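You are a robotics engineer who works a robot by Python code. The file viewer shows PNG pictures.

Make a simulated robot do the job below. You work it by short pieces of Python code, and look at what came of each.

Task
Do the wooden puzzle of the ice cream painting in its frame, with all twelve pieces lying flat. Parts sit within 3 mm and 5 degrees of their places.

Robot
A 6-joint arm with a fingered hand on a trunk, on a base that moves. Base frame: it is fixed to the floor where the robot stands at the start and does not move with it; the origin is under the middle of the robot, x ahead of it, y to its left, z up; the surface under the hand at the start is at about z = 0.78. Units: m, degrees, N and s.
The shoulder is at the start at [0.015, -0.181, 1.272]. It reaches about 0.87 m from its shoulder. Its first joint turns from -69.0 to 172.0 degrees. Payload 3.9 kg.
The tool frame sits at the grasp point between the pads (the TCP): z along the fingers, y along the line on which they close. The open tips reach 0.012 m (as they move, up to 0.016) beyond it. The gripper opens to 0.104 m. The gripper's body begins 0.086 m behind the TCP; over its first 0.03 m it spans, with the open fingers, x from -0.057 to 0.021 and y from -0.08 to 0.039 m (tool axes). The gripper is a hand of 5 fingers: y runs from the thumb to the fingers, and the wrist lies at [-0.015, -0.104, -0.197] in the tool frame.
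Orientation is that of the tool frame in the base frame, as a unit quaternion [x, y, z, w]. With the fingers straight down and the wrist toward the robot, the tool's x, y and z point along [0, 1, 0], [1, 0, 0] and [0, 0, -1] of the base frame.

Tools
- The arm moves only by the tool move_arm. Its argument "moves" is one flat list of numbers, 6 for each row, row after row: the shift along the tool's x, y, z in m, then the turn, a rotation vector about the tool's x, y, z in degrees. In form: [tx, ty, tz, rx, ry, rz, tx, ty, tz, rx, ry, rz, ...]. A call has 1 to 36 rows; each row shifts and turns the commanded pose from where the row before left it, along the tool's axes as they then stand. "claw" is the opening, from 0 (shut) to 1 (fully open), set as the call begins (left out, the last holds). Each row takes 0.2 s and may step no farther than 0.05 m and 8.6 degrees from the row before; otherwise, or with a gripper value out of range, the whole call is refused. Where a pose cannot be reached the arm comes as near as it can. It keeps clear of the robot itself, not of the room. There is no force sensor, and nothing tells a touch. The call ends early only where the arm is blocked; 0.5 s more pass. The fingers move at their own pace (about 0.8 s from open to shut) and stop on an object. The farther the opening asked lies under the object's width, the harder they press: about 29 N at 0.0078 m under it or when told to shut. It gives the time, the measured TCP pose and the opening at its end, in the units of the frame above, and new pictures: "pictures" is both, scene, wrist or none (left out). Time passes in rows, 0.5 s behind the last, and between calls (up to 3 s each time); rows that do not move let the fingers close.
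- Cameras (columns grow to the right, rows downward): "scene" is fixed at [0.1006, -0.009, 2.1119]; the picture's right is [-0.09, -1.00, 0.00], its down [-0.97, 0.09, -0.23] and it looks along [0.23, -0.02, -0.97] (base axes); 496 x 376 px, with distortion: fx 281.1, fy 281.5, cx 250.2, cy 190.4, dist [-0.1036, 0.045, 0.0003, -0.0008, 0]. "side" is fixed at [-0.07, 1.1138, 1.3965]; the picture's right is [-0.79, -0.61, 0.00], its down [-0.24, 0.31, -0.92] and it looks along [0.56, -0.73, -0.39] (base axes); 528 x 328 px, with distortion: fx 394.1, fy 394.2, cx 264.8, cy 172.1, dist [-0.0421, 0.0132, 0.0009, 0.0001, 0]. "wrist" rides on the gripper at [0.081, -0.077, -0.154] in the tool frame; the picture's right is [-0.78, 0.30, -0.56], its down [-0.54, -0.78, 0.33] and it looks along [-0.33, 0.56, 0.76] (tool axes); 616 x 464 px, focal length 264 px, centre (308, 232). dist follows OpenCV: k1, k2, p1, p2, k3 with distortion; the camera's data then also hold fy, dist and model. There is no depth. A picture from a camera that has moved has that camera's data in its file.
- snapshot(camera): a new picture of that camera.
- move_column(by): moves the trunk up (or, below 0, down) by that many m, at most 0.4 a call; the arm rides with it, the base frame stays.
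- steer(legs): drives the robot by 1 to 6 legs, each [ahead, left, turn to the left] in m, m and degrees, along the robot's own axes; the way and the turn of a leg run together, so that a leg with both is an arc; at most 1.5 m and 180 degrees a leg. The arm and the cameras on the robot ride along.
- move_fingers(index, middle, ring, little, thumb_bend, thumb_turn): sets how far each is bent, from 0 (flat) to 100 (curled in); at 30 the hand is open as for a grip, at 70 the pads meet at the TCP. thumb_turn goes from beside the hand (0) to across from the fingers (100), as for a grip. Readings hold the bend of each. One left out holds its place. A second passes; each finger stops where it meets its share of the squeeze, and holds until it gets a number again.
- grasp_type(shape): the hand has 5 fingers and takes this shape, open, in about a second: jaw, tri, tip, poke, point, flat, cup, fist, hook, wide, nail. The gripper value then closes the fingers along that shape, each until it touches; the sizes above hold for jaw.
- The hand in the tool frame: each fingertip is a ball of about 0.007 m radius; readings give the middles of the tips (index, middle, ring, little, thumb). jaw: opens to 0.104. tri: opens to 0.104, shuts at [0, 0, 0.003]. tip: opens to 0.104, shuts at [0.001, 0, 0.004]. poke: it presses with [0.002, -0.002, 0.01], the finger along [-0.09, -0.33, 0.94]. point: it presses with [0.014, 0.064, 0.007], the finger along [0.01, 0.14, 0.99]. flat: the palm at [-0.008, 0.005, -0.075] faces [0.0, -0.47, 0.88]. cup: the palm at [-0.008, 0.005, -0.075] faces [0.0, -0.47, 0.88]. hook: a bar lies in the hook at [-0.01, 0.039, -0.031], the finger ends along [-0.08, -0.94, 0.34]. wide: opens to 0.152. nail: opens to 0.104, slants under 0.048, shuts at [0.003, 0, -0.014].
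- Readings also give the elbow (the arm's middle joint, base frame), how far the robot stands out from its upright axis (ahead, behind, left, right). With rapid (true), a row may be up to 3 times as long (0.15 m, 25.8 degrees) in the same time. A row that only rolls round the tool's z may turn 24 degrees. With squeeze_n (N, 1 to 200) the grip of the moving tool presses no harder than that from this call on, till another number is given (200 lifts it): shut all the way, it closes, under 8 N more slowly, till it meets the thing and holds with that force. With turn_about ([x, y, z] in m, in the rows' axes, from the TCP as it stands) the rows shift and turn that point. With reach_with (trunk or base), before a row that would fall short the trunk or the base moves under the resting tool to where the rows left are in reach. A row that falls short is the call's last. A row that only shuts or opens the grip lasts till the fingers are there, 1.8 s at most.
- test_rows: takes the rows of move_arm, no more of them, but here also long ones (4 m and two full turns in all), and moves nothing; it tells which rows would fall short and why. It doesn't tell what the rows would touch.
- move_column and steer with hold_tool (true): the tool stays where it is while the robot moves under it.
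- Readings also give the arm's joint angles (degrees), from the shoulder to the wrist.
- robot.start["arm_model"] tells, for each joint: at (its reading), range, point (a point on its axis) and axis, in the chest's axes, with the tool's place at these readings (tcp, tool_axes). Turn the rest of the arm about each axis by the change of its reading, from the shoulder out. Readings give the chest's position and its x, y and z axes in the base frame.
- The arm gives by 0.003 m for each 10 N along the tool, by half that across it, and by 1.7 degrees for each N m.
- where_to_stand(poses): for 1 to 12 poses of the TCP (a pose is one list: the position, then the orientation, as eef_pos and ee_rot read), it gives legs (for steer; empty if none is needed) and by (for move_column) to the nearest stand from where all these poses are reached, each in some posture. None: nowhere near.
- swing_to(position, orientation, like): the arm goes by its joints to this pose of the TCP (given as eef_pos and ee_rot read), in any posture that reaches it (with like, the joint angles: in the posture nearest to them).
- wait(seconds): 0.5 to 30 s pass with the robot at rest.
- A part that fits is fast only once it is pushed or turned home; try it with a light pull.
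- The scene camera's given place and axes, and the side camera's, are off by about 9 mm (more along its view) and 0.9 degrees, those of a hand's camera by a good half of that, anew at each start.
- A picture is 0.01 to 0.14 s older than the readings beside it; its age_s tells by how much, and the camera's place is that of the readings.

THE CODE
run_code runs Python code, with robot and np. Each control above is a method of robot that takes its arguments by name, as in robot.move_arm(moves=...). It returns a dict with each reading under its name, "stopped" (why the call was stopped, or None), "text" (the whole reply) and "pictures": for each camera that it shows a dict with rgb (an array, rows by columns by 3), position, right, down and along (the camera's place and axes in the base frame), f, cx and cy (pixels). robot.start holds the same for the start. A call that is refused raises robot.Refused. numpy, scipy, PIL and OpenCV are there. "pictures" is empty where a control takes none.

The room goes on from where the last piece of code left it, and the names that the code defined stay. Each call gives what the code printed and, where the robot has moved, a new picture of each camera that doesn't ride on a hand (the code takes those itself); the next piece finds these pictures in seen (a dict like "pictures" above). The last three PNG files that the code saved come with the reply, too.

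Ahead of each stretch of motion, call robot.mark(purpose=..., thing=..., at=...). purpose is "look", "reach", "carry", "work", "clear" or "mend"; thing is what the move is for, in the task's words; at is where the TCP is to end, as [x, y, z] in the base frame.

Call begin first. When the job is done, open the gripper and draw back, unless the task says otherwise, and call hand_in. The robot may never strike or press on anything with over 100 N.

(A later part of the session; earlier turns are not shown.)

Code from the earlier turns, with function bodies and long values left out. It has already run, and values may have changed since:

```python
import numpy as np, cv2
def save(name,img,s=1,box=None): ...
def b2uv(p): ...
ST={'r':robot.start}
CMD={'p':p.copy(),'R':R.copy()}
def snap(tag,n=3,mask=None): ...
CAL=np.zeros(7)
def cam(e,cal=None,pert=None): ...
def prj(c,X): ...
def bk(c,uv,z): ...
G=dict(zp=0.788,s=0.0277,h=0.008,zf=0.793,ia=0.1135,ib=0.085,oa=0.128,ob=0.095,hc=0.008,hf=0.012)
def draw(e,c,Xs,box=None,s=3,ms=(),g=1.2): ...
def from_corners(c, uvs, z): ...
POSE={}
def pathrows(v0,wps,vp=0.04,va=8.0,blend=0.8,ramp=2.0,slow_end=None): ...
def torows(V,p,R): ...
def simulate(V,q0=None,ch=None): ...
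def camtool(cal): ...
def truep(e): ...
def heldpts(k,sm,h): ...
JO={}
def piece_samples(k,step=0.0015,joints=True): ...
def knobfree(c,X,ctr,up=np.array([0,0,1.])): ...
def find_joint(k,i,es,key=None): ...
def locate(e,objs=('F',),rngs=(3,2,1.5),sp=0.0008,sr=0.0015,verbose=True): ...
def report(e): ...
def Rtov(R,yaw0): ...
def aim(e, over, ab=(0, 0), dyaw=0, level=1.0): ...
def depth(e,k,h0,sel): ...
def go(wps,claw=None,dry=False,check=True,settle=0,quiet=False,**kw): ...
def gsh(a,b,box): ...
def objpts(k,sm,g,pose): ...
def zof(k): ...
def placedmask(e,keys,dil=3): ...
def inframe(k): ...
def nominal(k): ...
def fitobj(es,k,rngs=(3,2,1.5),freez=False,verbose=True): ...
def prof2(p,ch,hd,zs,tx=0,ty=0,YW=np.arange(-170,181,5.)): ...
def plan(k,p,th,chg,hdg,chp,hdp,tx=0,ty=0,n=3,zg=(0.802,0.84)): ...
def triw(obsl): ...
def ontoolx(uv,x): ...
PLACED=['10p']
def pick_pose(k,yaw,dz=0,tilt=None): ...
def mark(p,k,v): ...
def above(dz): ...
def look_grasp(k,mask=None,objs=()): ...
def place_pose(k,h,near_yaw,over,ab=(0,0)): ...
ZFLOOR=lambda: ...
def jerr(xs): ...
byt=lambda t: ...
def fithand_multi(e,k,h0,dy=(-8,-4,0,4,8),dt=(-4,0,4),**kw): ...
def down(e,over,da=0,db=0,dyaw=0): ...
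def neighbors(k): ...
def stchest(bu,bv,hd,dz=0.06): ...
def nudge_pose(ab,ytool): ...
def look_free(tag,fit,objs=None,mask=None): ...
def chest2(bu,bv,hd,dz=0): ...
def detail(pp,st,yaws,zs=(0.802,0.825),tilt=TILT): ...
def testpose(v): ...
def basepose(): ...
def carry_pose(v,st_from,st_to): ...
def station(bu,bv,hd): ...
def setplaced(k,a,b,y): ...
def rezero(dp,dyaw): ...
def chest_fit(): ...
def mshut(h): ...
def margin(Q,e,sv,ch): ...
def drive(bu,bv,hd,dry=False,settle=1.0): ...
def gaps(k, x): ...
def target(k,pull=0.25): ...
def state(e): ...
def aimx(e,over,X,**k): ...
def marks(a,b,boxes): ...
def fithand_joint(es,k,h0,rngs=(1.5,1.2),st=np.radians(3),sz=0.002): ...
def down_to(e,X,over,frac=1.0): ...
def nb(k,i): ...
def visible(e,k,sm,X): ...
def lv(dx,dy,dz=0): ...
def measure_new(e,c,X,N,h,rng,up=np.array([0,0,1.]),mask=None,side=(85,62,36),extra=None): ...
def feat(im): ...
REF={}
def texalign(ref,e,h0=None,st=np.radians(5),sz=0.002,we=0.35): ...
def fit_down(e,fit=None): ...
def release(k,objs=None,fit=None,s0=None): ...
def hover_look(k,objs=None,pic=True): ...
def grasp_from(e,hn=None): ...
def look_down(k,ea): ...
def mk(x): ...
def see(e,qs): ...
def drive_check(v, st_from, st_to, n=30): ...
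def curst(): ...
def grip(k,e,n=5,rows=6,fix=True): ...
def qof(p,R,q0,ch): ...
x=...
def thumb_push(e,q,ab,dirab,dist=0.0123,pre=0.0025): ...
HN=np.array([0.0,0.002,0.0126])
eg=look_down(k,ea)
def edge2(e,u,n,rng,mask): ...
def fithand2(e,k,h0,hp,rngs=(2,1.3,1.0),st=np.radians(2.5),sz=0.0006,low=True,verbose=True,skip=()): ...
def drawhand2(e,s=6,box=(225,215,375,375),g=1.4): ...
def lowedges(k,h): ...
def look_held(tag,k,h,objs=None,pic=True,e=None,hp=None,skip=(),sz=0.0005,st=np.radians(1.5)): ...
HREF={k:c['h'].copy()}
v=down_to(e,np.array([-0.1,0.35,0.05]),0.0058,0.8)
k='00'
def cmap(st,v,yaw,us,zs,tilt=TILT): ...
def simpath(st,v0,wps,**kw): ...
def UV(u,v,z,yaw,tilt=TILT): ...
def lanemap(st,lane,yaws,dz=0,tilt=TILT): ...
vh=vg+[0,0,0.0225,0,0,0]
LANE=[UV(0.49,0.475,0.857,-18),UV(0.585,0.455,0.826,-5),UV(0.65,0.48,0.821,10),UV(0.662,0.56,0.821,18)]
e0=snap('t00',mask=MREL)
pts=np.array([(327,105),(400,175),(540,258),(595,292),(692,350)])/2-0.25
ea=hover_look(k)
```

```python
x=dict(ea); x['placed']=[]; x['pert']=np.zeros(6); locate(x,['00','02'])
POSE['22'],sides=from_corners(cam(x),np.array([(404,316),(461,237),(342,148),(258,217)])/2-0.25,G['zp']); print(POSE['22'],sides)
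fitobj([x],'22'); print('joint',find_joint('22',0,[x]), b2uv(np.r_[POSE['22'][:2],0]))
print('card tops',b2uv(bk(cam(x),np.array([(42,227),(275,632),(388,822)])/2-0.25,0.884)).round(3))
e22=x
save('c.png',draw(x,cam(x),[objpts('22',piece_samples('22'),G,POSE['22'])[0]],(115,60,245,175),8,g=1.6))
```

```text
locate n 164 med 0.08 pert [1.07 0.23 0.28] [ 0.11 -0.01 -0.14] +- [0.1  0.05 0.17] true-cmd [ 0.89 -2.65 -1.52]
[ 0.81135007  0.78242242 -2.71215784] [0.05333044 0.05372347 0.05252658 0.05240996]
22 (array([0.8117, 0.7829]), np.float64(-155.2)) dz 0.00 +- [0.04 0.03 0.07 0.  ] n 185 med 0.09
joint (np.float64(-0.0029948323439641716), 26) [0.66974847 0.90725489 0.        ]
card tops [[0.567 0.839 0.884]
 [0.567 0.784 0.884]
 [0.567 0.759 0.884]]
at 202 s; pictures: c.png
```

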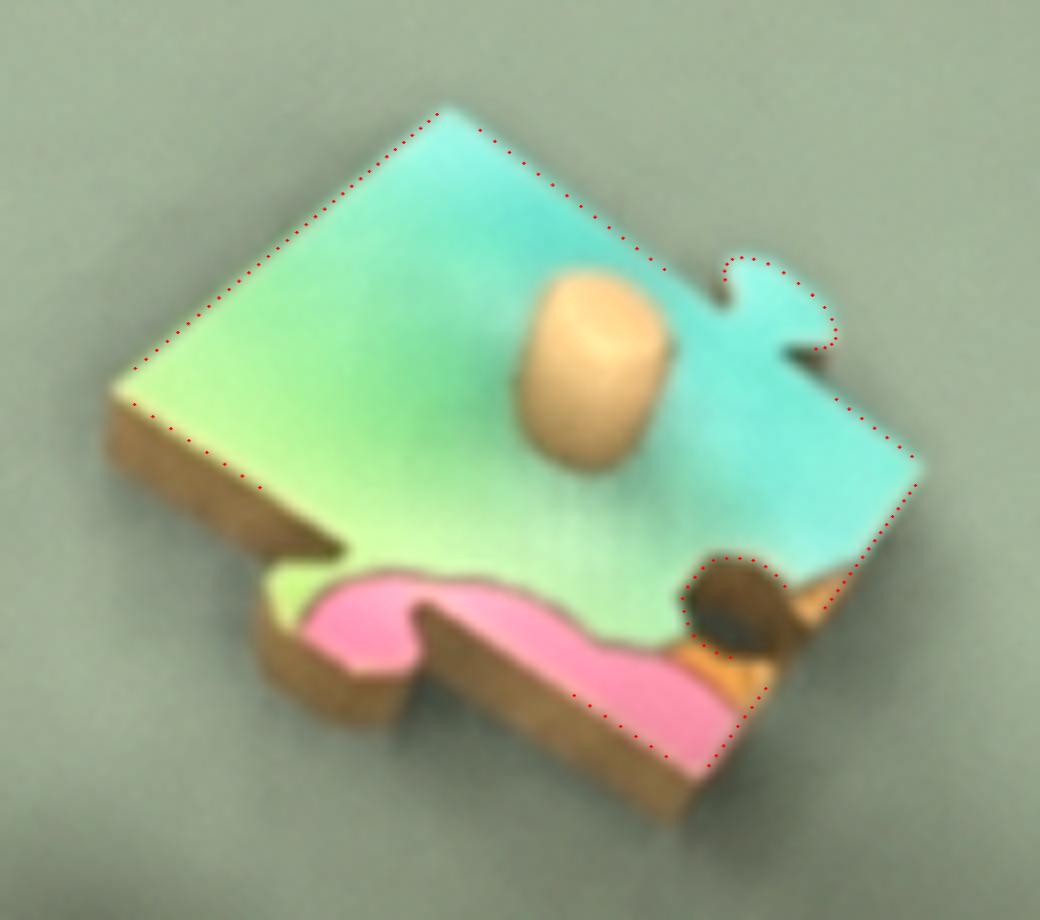

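```python
_kf=knobfree
def knobfree(c,X,ctr,up=np.array([0,0,1.])):
    if ((ctr-c[0])@c[1])[2]<0.05: return np.ones(len(X),bool)
    return _kf(c,X,ctr,up)
JO[('H',1,2)]=-0.003; fitobj([e22],'22')
save('c.png',draw(e22,cam(e22),[objpts('22',piece_samples('22'),G,POSE['22'])[0]],(115,60,245,175),6,g=1.6))
v=grasp_from(ea)
go([v],settle=2,vp=0.015,quiet=True)
eg=look_down(k,ea)
if np.abs(eg['h'][:3]-HN).max()<0.0025: c=grip(k,eg,5)
```

```text
22 (array([0.8116, 0.7828]), np.float64(-155.2)) dz 0.00 +- [0.03 0.03 0.06 0.  ] n 221 med 0.10
inhand [-0.81  2.15 13.59] [29.09  1.28  2.26] +- [0.12 0.12 0.24] [0.15 0.16 0.33] n [25 50 10 27] med 0.06
  knob off aim [-0.8  0.2  1. ]
width 0.005 [[0.0094, 0.0058, 0.0042], [-0.0076, 0.0091, 0.0041], [-0.001, -0.0124, 0.003]]
inhand [ 3.25  3.15 14.39] [37.9 12.4  2.3] +- [0.24 0.29 0.5 ] [0.33 0.57 0.55] n [22 48  9  0] med 0.06
at 205 s; pictures: scene, side, c.png, b.png
```

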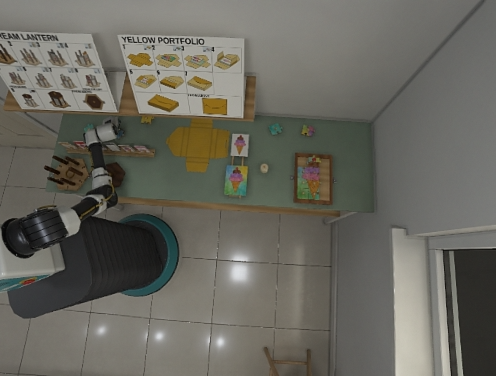

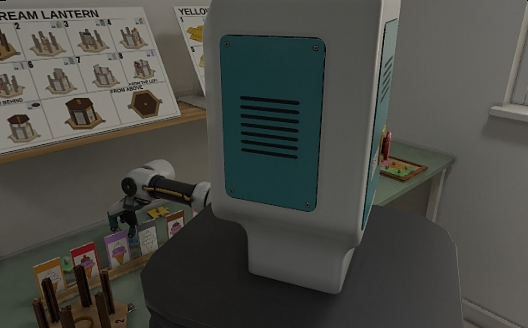

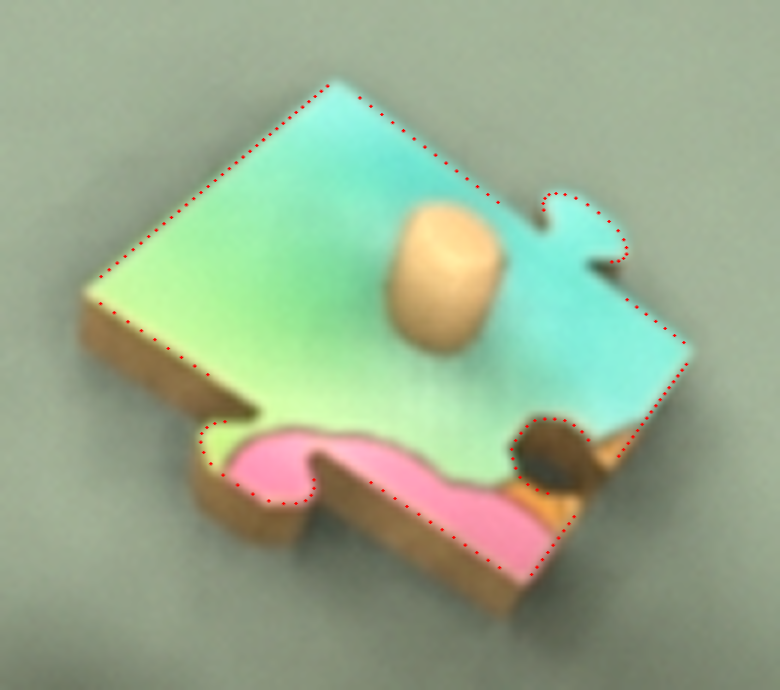

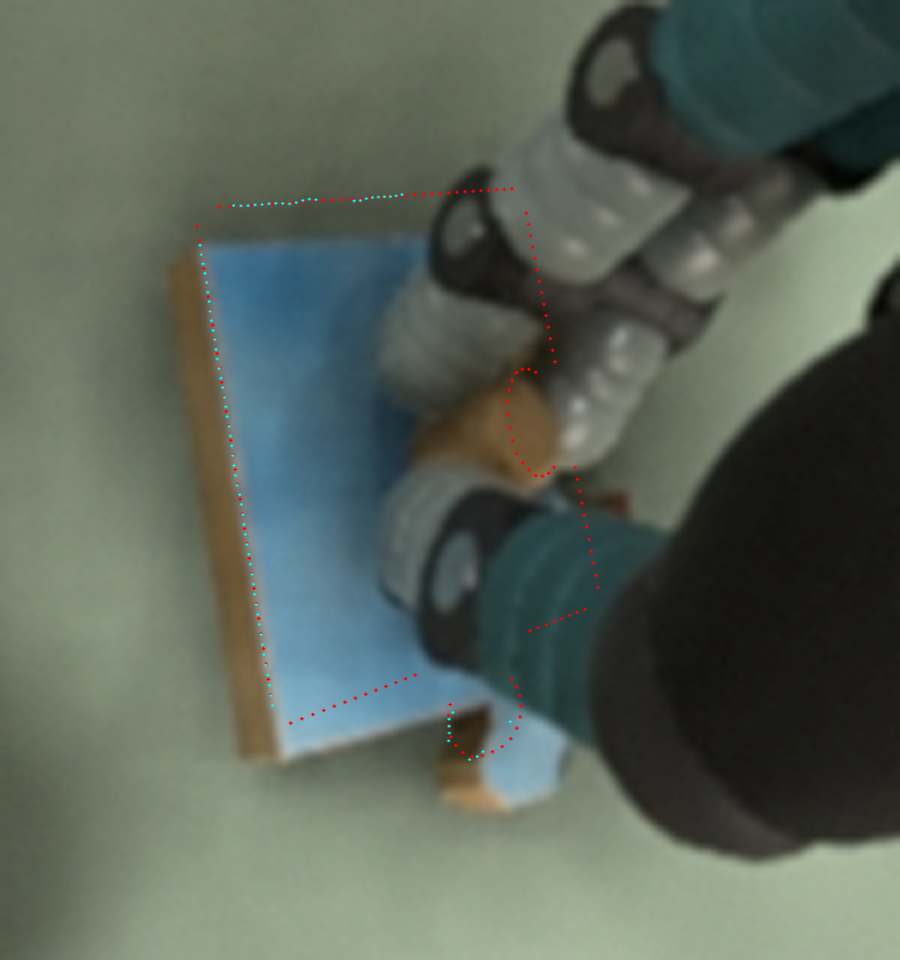

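```python
def refit_grip(k,c,h0):
    t=c['tips']; h0=h0.copy(); h0[:3]=[-0.0005-0.3*(t[1,1]-t[0,1]),t[4,1]+0.0119,0.0128]; c['mask']=mshut(h0); best=None
    for dy in (0,-3,3,-6,6):
        h=h0.copy(); h[3]+=np.radians(dy); x=dict(c)
        try: hh=fithand2(x,k,h,h0,rngs=(3,2,1.4,1.0),verbose=False,sz=0.001,st=np.radians(1.2))
        except Exception as ex: continue
        d=((prj(camtool(CAL),heldpts(k,x['hs'],hh)[0])-x['hm']['u'])*x['hm']['n']).sum(1); sc=(x['hm']['wt']*np.exp(-d*d/0.3)).sum()
        if best is None or sc>best[0]*1.03: best=(sc,hh)
    fithand2(c,k,best[1],h0,rngs=(1.2,1.0),sz=0.001,st=np.radians(1.2)); HREF[k]=c['h'].copy(); save('b.png',drawhand2(c,g=1.8))
def grip(k,e,n=5,rows=6,fix=True):
    d=e['h'][:3]-HN; d[np.abs(d)<0.0007]=0; d*=0.8 if fix else 0
    v=CMD['v']+np.r_[CMD['R']@d,0,0,0]; V=np.array([v]*rows)
    r=robot.move_arm(moves=torows(V,CMD['p'],CMD['R']).ravel().round(7).tolist(),claw=0.0,squeeze_n=n); ST['r']=r; CMD.update(p=v[:3].copy(),v=v.copy())
    print('width',r['gripper_width'],np.array(r['fingertips'])[[0,1,4]].tolist())
    c=snap('c'+k,mask=mshut(e['h'])); refit_grip(k,c,e['h']); return c
refit_grip(k,c,eg['h']); REF.pop(k,None)
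```

```text
inhand2 [-1.12  0.33 12.98] [34.22  1.21  1.47] +- [0.11 0.09 0.17] [0.17 0.36 0.5 ] n [27 50 37  0] 5 med 0.07 low 0.74
at 205 s; pictures: b.png
```

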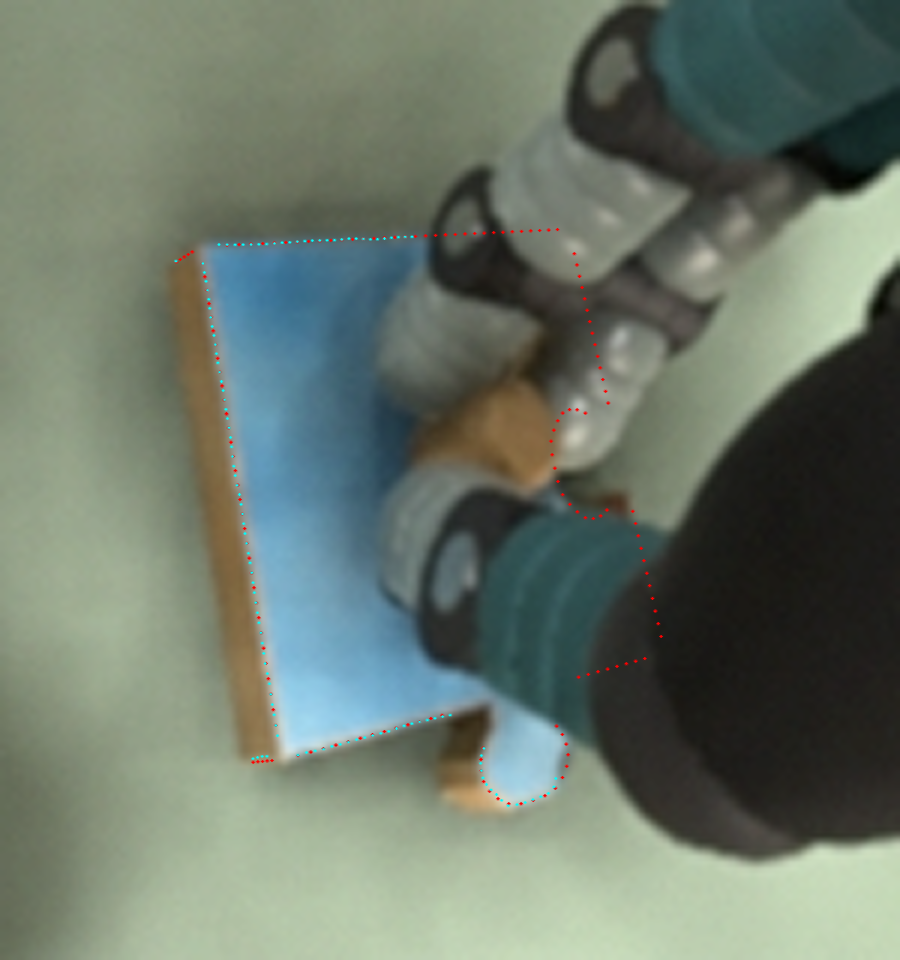

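```python
SP=(0.045,0.01,15)
OFF=np.array([0.002,-0.002,0.0012])
vp=place_pose(k,c['h'],-43,0.029); vq=place_pose(k,c['h'],-43,0.0); print(vp)
OUT=[UV(0.662,0.56,0.822,18),UV(0.65,0.48,0.822,10),UV(0.585,0.455,0.828,-5),UV(0.50,0.475,0.86,-22)]
for T in (UV(0.46,0.53,0.885,-35),UV(0.46,0.55,0.885,-35),UV(0.45,0.54,0.885,-40)):
    print(simulate(pathrows(CMD['v'],[above(0.021)]+OUT+[T],vp=0.035))[1:]); drive_check(T,curst(),SP)
    v1=carry_pose(T,station(*curst()),station(*SP)); print(b2uv(v1[:3]),simpath(SP,v1,[vp,vq]))
```

```text
[  0.51139893  -0.31388705   0.83574307 -43.60247974  -1.47045429  -1.20904632]
(np.float64(6.701041059411144e-06), np.float64(20.360611323083717), {'shelf': (0.034, 2), 'cards': (0.03, 0), 'rack': (0.046, 0), 'self': (0.017, 0)})
q [-31.  34.   0. 123.  -9. -76.  74.] er 0.0000 {'cards': 0.055, 'candle': 0.043, 'flame': 0.029}
[ 0.47382137 -0.24983324  0.885     ] (6, np.float64(0.0), np.float64(22.3), {'self': (0.056, 5)}, array([ -8.,  18.,   0.,  94., -18., -70.,  67.]))
(np.float64(1.5589687531251403e-05), np.float64(20.525830314622667), {'shelf': (0.034, 2), 'cards': (0.03, 0), 'rack': (0.045, 7), 'self': (0.017, 0)})
q [-27.  26.   0. 123. -13. -78.  68.] er 0.0000 {'cards': 0.052, 'candle': 0.043, 'flame': 0.029}
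[ 0.47417042 -0.22983629  0.885     ] (6, np.float64(0.0), np.float64(22.6), {'self': (0.056, 5)}, array([ -8.,  18.,   0.,  94., -18., -70.,  67.]))
(np.float64(1.3227730824269625e-05), np.float64(19.902966315209866), {'shelf': (0.034, 2), 'cards': (0.03, 0), 'rack': (0.045, 7), 'self': (0.017, 0)})
q [-28.  26.   0. 124. -14. -81.  72.] er 0.0000 {'candle': 0.043, 'flame': 0.032}
[ 0.46399742 -0.23966024  0.885     ] (6, np.float64(0.0), np.float64(21.9), {'self': (0.056, 5)}, array([ -8.,  18.,   0.,  94., -18., -70.,  67.]))
at 205 s; pictures: none, as the robot has not moved
```

```python
T=UV(0.46,0.53,0.885,-35)
mark('carry',k,vq)
go([above(0.022)]+OUT+[T],vp=0.035,blend=0.6,quiet=True)
x=look_held('h00t',k,c['h'],objs=(),pic=False)
assert abs(x['h'][2]-c['h'][2])<0.003
drive(*SP)
e=look_held('h00a',k,x['h']); OFF=truep(e)-CMD['p']; o=see(e,['10p','01p','11p','21p','20p','30p','31p'])
save('c.png',draw(e,cam(e),[objpts(q,piece_samples(q[:2],0.003),G,POSE[q])[0] for q in PLACED],(0,0,616,464),2,g=1.3))
```

```text
inhand2 [-2.53  0.86 14.61] [30.1   0.08  2.75] +- [0.14 0.11 0.19] [0.19 0.39 0.5 ] n [24 50 36  0] 5 med 0.12 low 0.56
  w 0.003 [[7.9, 6.4, 3.8], [-9.4, 8.5, 3.9], [0.3, -10.9, 2.6]]
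leg [-0.311 -0.707] -1.0 {'cards': 0.056, 'candle': 0.046, 'flame': 0.032}
t 216.7 stop None p [0.4457, -0.325, 0.887] uv [ 0.4937 -0.2461  0.887 ] yaw -34.4 z [ 0.022 -0.038 -0.999] w 0.0035 q [-31.5, 35.0, 0.0, 124.2, -9.0, -76.3, 74.6] trunk [-0.432, 0.026] base [0.0622, -0.0061, 16.1]
  base uv [0.0623 0.0044 0.    ]
inhand2 [-1.71  0.56 12.9 ] [32.79  0.55  1.22] +- [0.1  0.09 0.17] [0.18 0.33 0.49] n [26 50 39  0] 10 med 0.07 low 0.19
locate n 347 med 0.13 pert [-1.5  -0.26  0.39] [-0.25  0.14 -0.05] +- [0.12 0.08 0.07] true-cmd [ 1.5  -1.55  1.55]
STATE [-64.55 -20.08   7.86] over 78.72 tilt [-0.75  1.17]
  w 0.0035 [[8.4, 6.2, 3.7], [-9.4, 8.5, 3.9], [0.3, -10.9, 2.6]]
10p [-0.57  0.35 -0.11] dz -0.00 +- [0.05 0.03 0.1  0.  ] n 109 med 0.06
01p [-0.1   0.87  0.36] dz 0.00 +- [0.05 0.07 0.14 0.  ] n 115 med 0.10
11p [-0.3 -0.2  0.3] dz 0.00 +- [10.   10.   17.19  0.  ] n 0 med nan
21p [-0.03  1.19  4.54] dz -0.00 +- [9.96 0.91 1.28 0.  ] n 18 med 0.13
20p [-0.31  0.33  1.13] dz -0.00 +- [9.9  1.44 0.13 0.  ] n 50 med 0.05
30p [-0.96 -0.42  0.15] dz -0.00 +- [9.87 1.61 0.38 0.  ] n 23 med 0.05
31p [ 0.28 -0.32  0.48] dz -0.00 +- [0.11 0.06 0.22 0.  ] n 60 med 0.09
at 217 s; pictures: scene, side, b.png, c.png
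```

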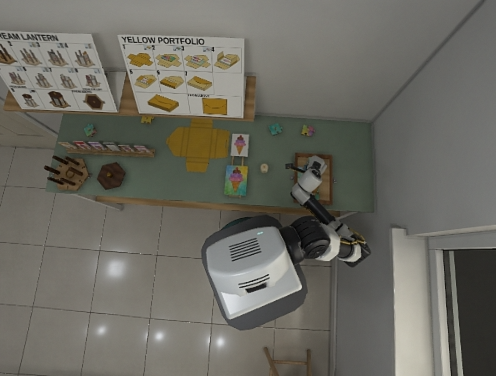

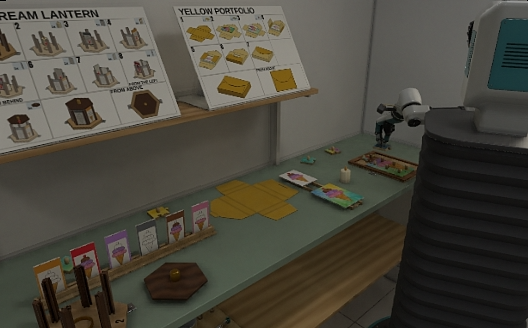

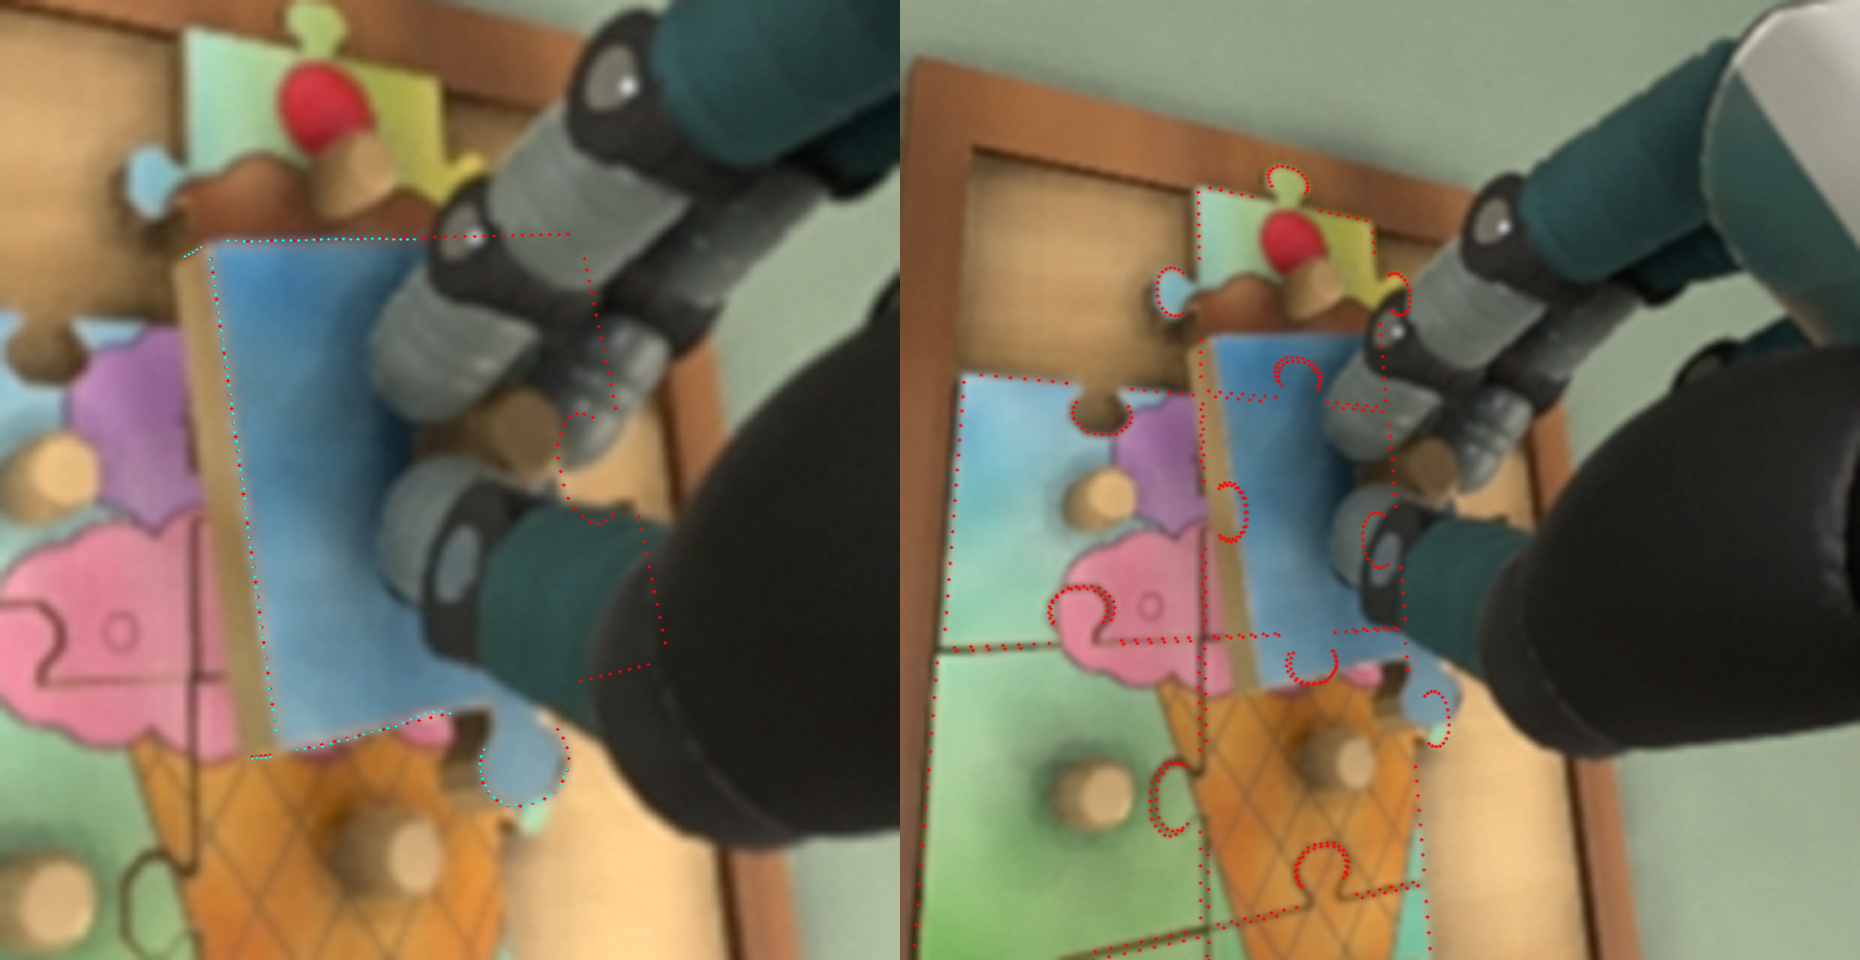

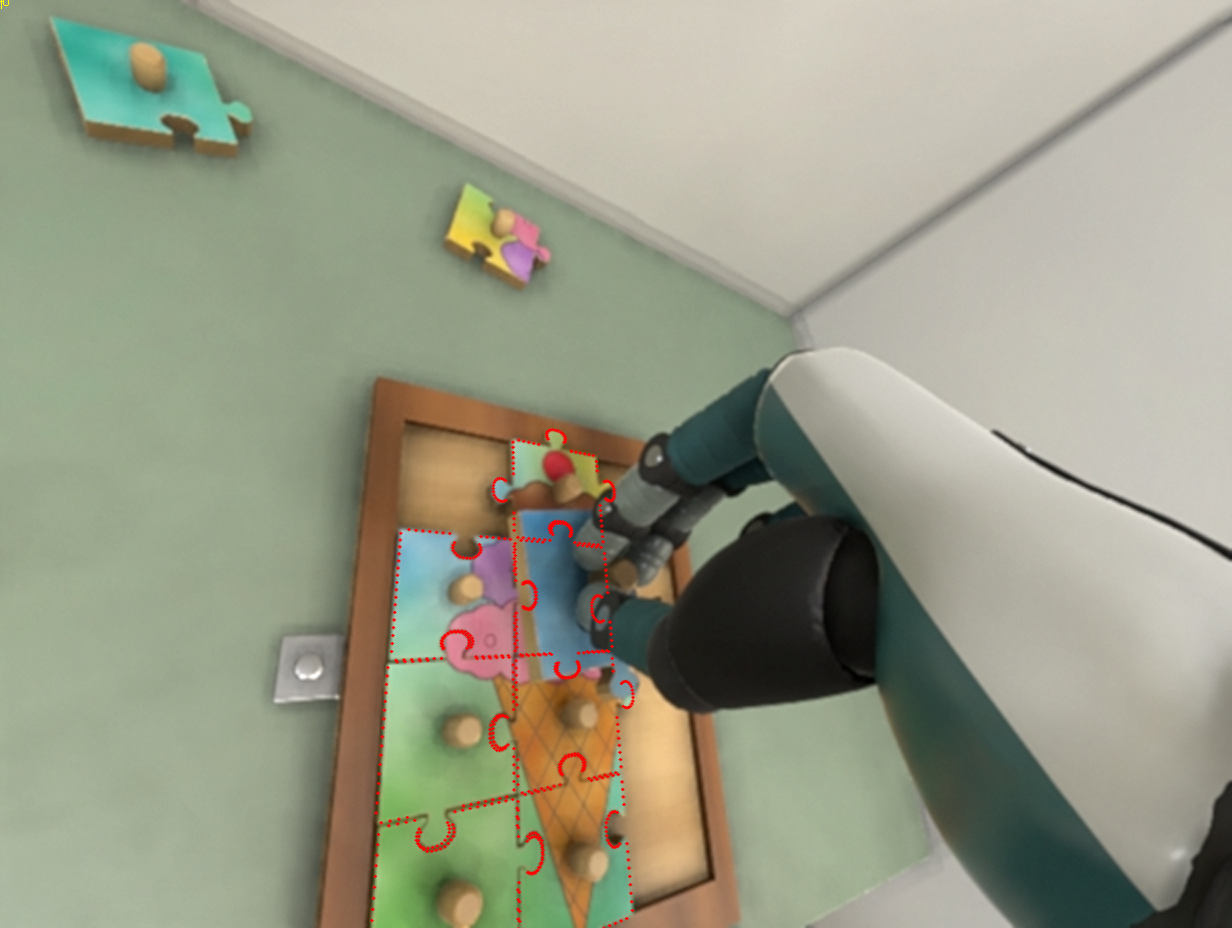

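```python
POSE['12'],sides=from_corners(cam(e),np.array([(524,283),(541,223),(468,183),(444,239)])/2-0.25,G['zp']); print(sides); fitobj([e],'12'); print(b2uv(np.r_[POSE['12'][:2],0]))
save('c.png',draw(e,cam(e),[objpts('12',piece_samples('12'),G,POSE['12'])[0]],(205,80,295,155),9,g=1.3))
setplaced('10p',-0.55,0.25,-0.1); setplaced('01p',-0.05,0.75,0.3); setplaced('31p',0.05,-0.3,0.4)
X=target(k)
v1=aimx(e,0.034,X,level=0.7); v1b=aimx(e,0.018,X,level=0.7); v2=aimx(e,0.0108,X,level=0.7)
Q,er,jm,cl=simulate(pathrows(CMD['v'],[v1,v2])); print(cl,jm)
go([v1,v1b,v2],settle=3,vp=0.018,va=4,quiet=True)
e=look_held('h00b',k,e['h'])
```

```text
[0.05238292 0.06100828 0.05275647 0.05613871]
12 (array([ 0.681 , -0.3655]), np.float64(160.1)) dz 0.00 +- [0.08 0.06 0.16 0.  ] n 200 med 0.14
[ 0.73237047 -0.24681005  0.        ]
target [-0.17  0.28  0.12] min gap 0.25
{} 22.083272965878166
t 219.7 stop None p [0.5146, -0.3159, 0.8203] uv [ 0.5601 -0.2257  0.8203] yaw -42.2 z [ 0.013 -0.025 -1.   ] w 0.0036 q [-12.2, 20.7, 0.0, 100.7, -15.7, -71.7, 68.6] trunk [-0.432, 0.026] base [0.0623, -0.0058, 16.1]
  meas-cmd mm [ 2.7 -2.4  3.2] deg [-0.21  0.01  0.01]
inhand2 [-1.56  0.48 12.59] [32.08  0.1   1.02] +- [0.11 0.09 0.17] [0.18 0.36 0.49] n [26 50 36  0] 10 med 0.06 low 0.23
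locate n 203 med 0.19 pert [-0.64  0.7  -0.87] [-0.17 -0.03  0.11] +- [0.1  0.06 0.07] true-cmd [ 3.56 -2.29  2.08]
STATE [ 2.05 -0.08 -0.46] over 11.64 tilt [-0.23  0.97]
  w 0.0036 [[8.4, 6.2, 3.7], [-9.4, 8.5, 3.9], [0.3, -10.9, 2.6]]
at 220 s; pictures: scene, side, c.png, b.png
```

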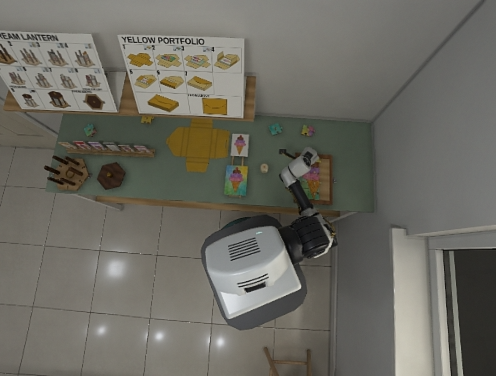

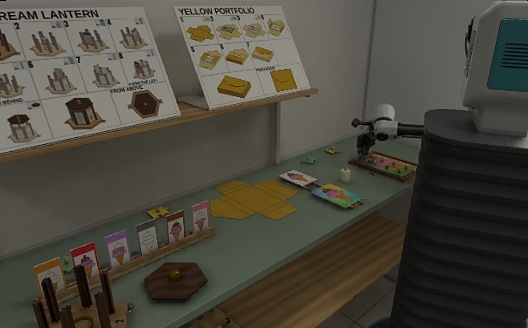

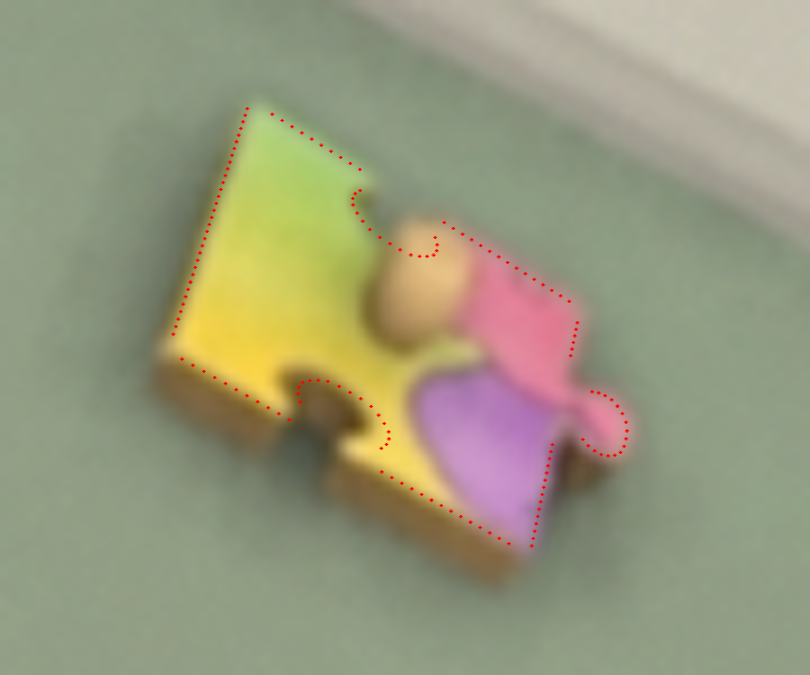

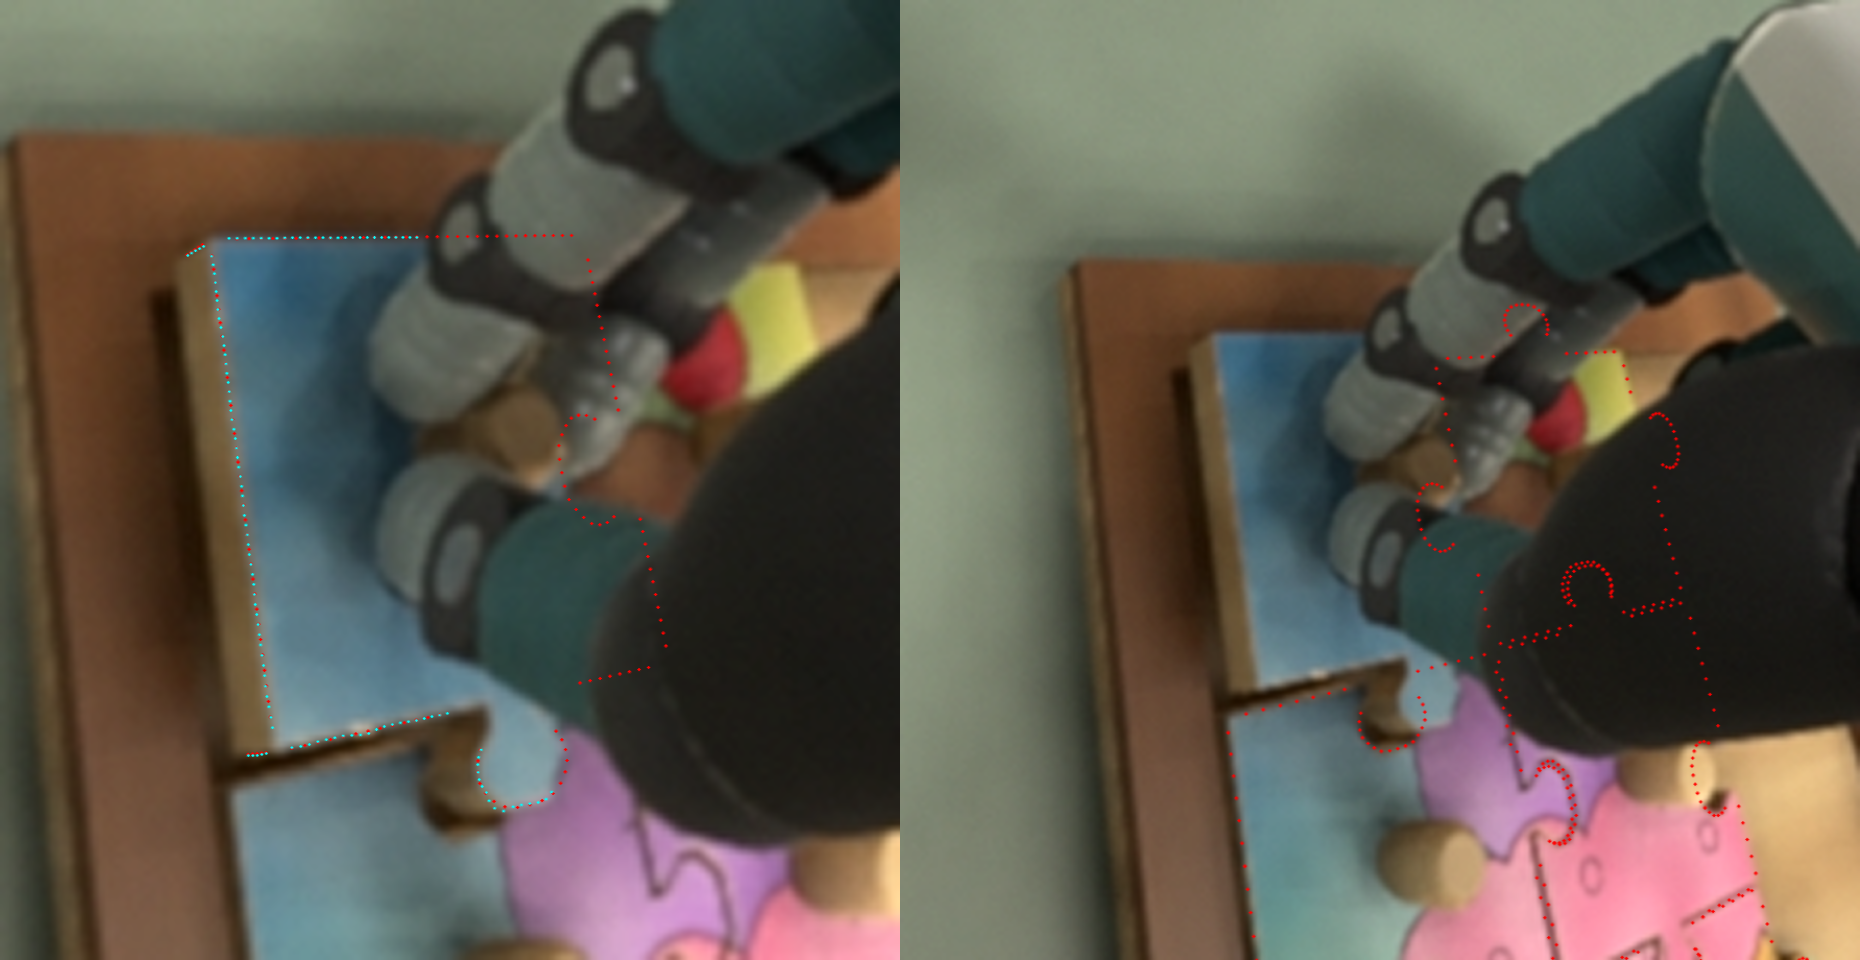

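```python
o=see(e,['10p','01p'])
X1=np.array([-0.3,0.5,0.1])
v=aimx(e,0.0094,X1,level=0.5)
go([v],settle=4,vp=0.002,va=1,ramp=0.5,quiet=True)
e=look_held('h00c',k,e['h']); o=see(e,['10p','01p'])
```

```text
10p [-0.33  0.09 -0.16] dz 0.00 +- [0.15 0.04 0.11 0.  ] n 54 med 0.05
01p [-0.05  1.04 -1.14] dz 0.00 +- [9.83 2.36 4.06 0.  ] n 8 med 0.03
inhand2 [-1.51  0.51 12.55] [32.04 -0.35  1.09] +- [0.12 0.09 0.17] [0.18 0.39 0.51] n [26 50 36  0] 10 med 0.06 low 0.50
locate n 192 med 0.14 pert [ 0.12 -1.57 -0.51] [-0.2   0.03  0.04] +- [0.09 0.06 0.06] true-cmd [ 2.98 -2.32  1.28]
STATE [-0.86  0.34 -0.04] over 8.63 tilt [0.23 0.7 ]
  w 0.0036 [[8.4, 6.2, 3.7], [-9.4, 8.5, 3.9], [0.3, -10.9, 2.6]]
10p [-0.53  0.17 -0.21] dz -0.00 +- [9.86 1.67 0.12 0.  ] n 49 med 0.05
01p [-0.05  0.83  0.29] dz 0.00 +- [9.87 1.93 3.03 0.  ] n 10 med 0.03
at 221 s; pictures: scene, side, b.png
```

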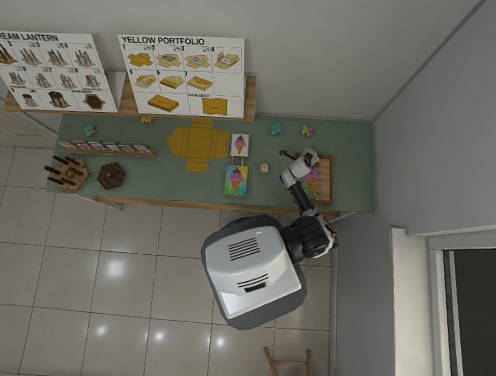

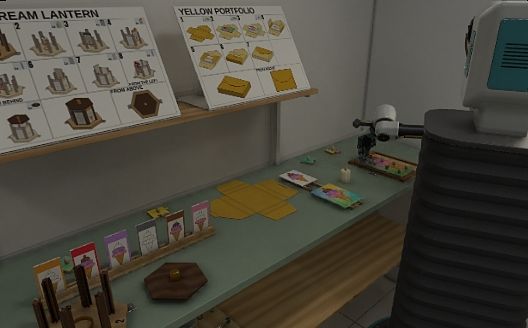

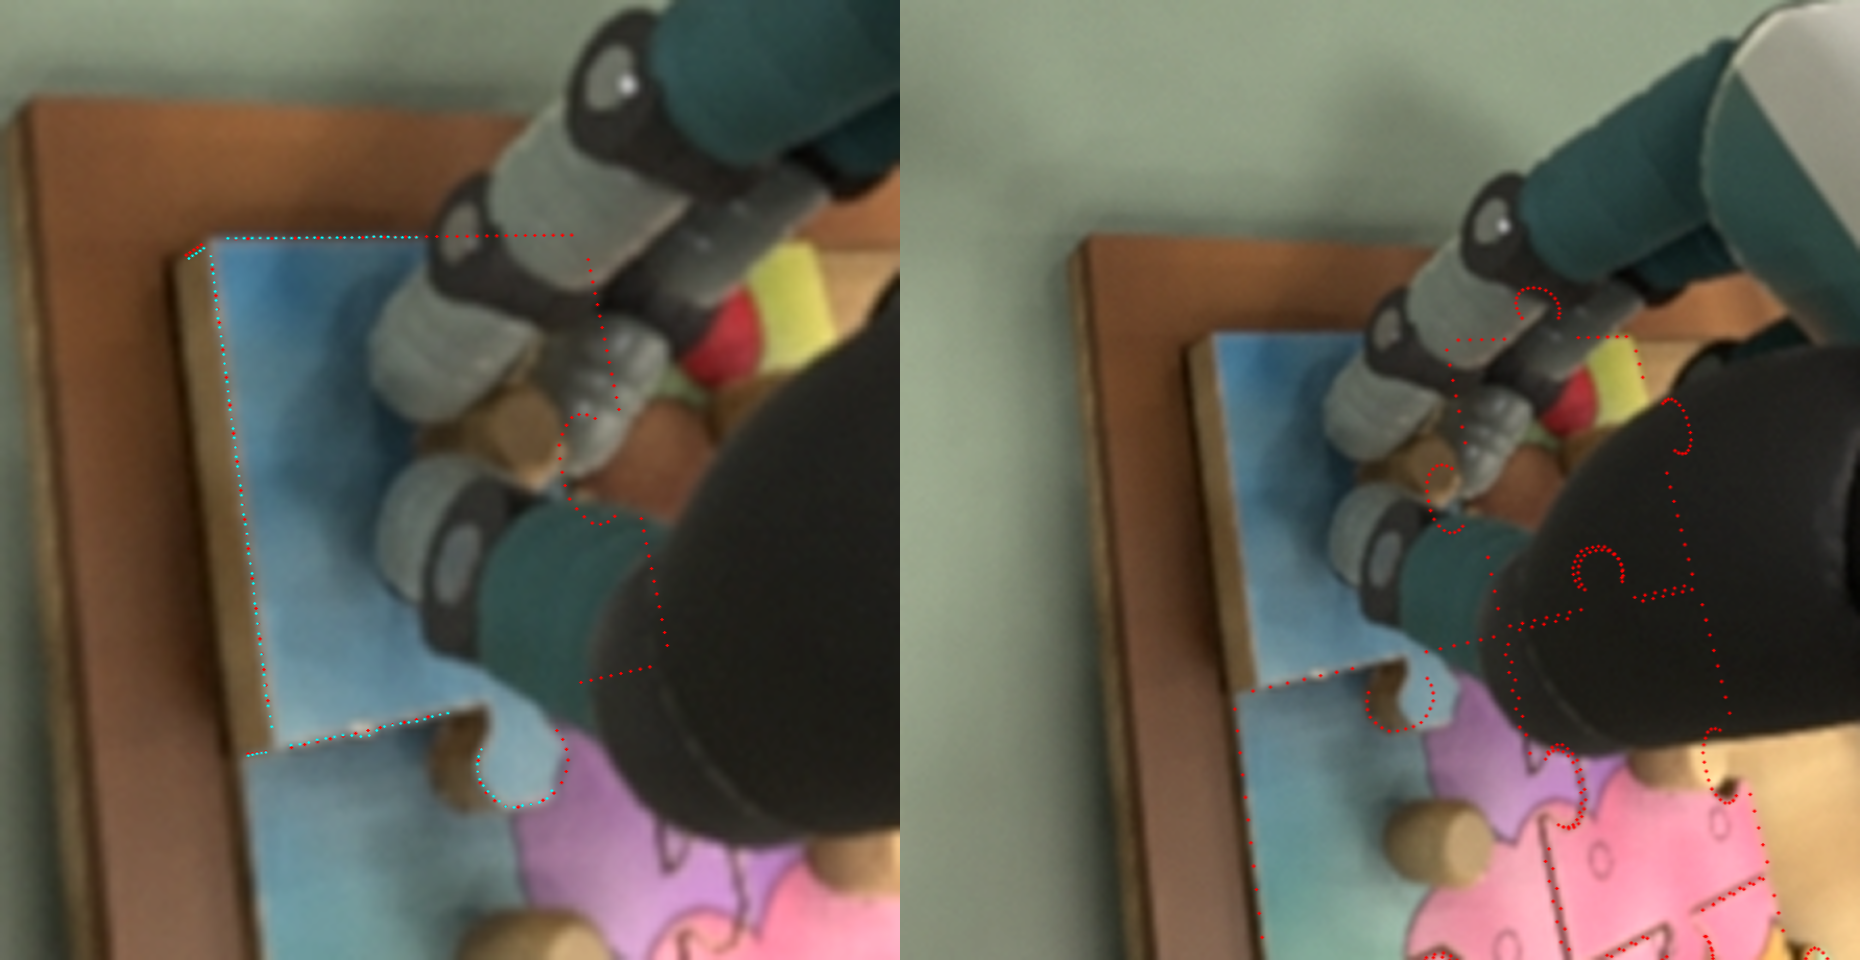

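```python
v=down(e,0.0058,0.00075,0.00015,0.1); vm=v.copy(); vm[2]=CMD['v'][2]
go([vm,vm,v],settle=3,vp=0.0015,blend=0.2,ramp=0.5,quiet=True)
e=look_held('h00d',k,e['h'])
```

```text
t 222.7 stop None p [0.5127, -0.3163, 0.8149] uv [ 0.5583 -0.2264  0.8149] yaw -41.6 z [ 0.014 -0.016 -1.   ] w 0.0036 q [-12.8, 20.8, 0.0, 100.3, -15.3, -70.3, 68.8] trunk [-0.432, 0.026] base [0.0623, -0.0058, 16.1]
  meas-cmd mm [ 2.3 -3.6  2.8] deg [-0.2  -0.05 -0.03]
inhand2 [-1.76  0.77 12.51] [32.03 -3.85 -0.42] +- [0.12 0.1  0.2 ] [0.23 0.48 0.59] n [25 50 35  0] 0 med 0.08 low nan
locate n 187 med 0.14 pert [ 0.54 -0.52  0.35] [-0.14  0.    0.05] +- [0.1  0.06 0.07] true-cmd [ 2.45 -2.98  1.75]
STATE [-0.49 -1.15 -0.11] over 6.33 tilt [0.76 4.54]
  w 0.0036 [[8.4, 6.2, 3.7], [-9.5, 8.0, 3.1], [1.0, -11.4, 3.2]]
at 223 s; pictures: scene, side, b.png
```

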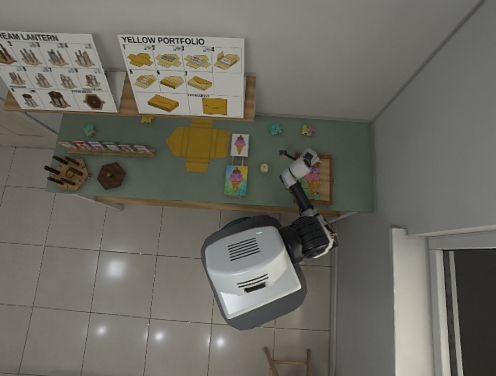

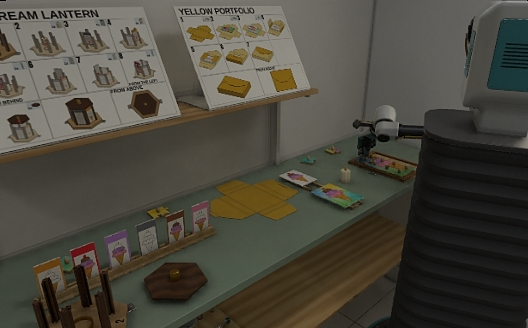

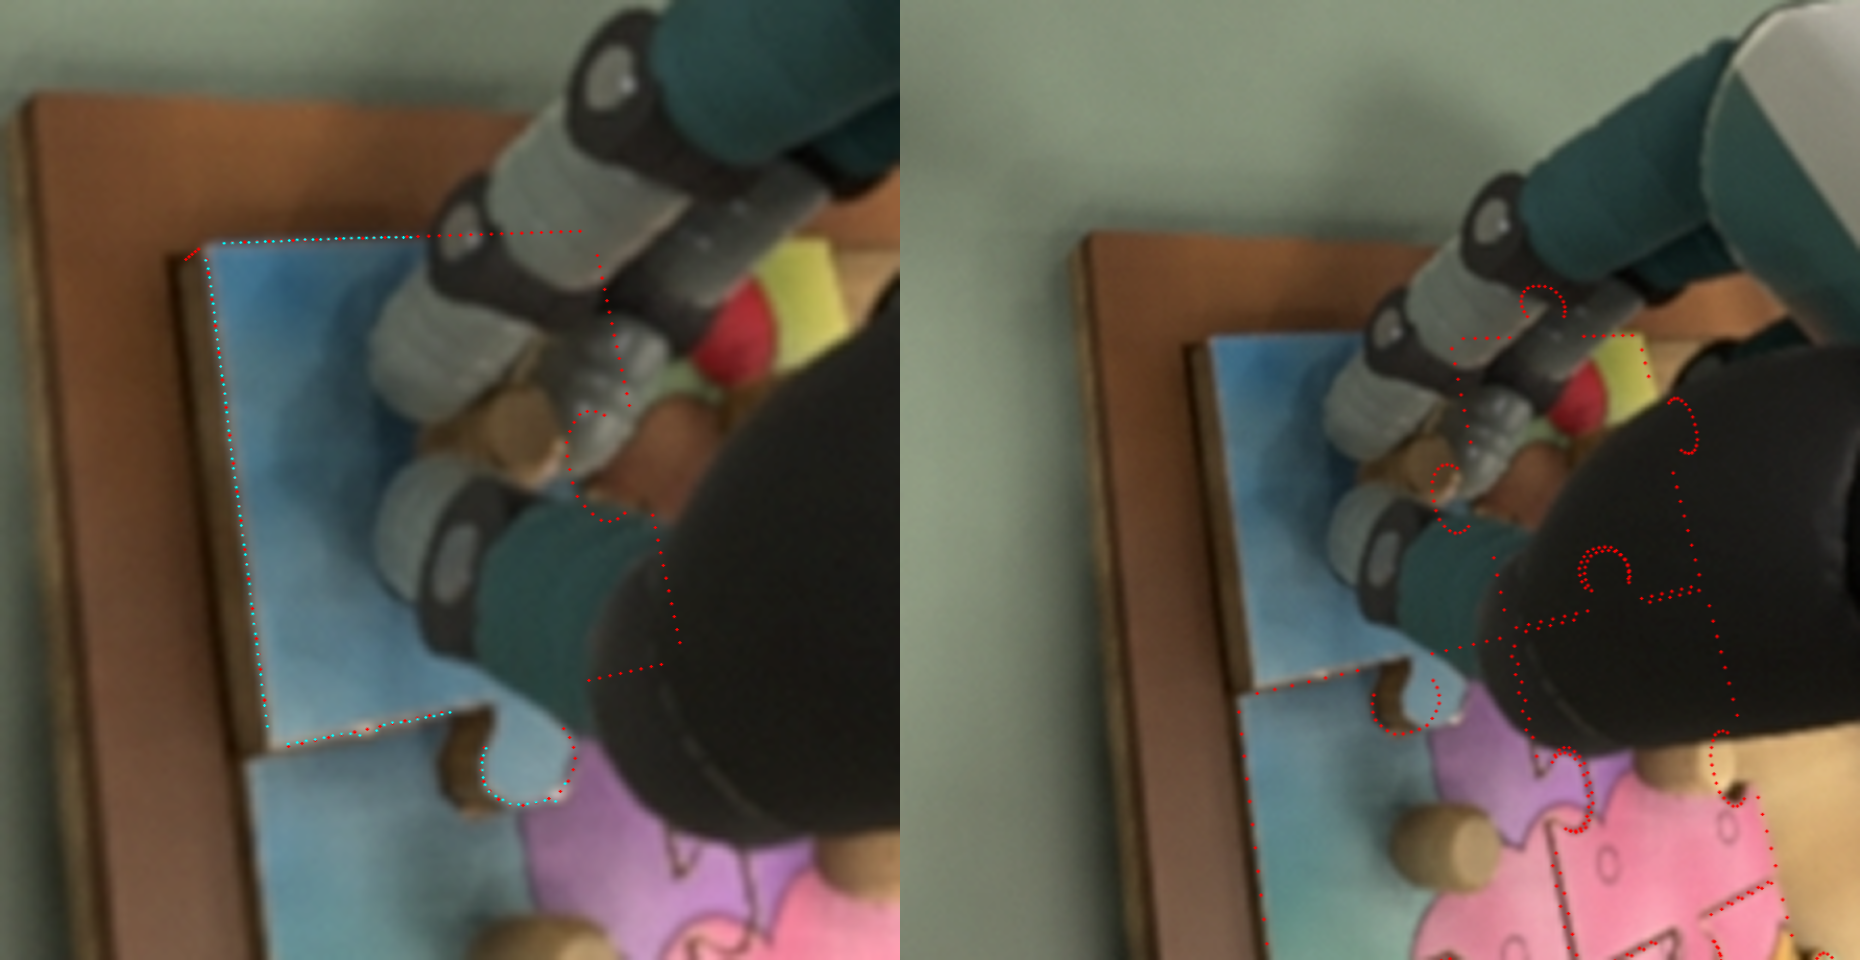

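```python
v0=down(e,0.0066,0.0003,0.0015,0.1)
v1=aimx(e,0.0061,np.array([-0.2,0.55,0.05]),level=0.75)
print((v0-CMD['v']).round(4),(v1-CMD['v']).round(4))
go([v0,v0,v1],settle=3,vp=0.0015,va=1.5,blend=0.2,ramp=0.5,quiet=True)
e=look_held('h00e',k,e['h'],st=np.radians(3)); o=see(e,['10p','01p'])
```

```text
[0.0005 0.0014 0.0003 0.1    0.     0.    ] [ 0.0001  0.0003 -0.0001  0.1054  1.3337  3.1902]
t 224.2 stop None p [0.5129, -0.3159, 0.8151] uv [ 0.5584 -0.2259  0.8151] yaw -41.6 z [ 0.03   0.035 -0.999] w 0.0029 q [-14.3, 22.8, 0.0, 101.3, -11.7, -68.4, 70.8] trunk [-0.432, 0.026] base [0.0623, -0.0058, 16.1]
  meas-cmd mm [ 2.4 -3.5  3.2] deg [-0.53  0.13 -0.14]
inhand2 [-1.35  0.86 13.  ] [32.23 -1.24  1.91] +- [0.12 0.1  0.19] [0.21 0.42 0.52] n [26 50 36  0] 5 med 0.06 low 0.69
locate n 187 med 0.17 pert [-0.79 -0.49  0.38] [-0.26 -0.02  0.08] +- [0.08 0.07 0.07] true-cmd [ 2.41 -3.    0.9 ]
STATE [-0.04  1.04  0.25] over 4.78 tilt [ 0.75 -2.  ]
  w 0.0029 [[8.4, 6.2, 3.7], [-8.7, 8.1, 4.1], [1.0, -11.4, 3.2]]
10p [-0.55  0.47  0.44] dz -0.00 +- [9.88 1.57 0.12 0.  ] n 50 med 0.04
01p [-1.57 -1.02  4.93] dz -0.00 +- [2.23 1.66 4.84 0.  ] n 9 med 0.12
at 224 s; pictures: scene, side, b.png
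```

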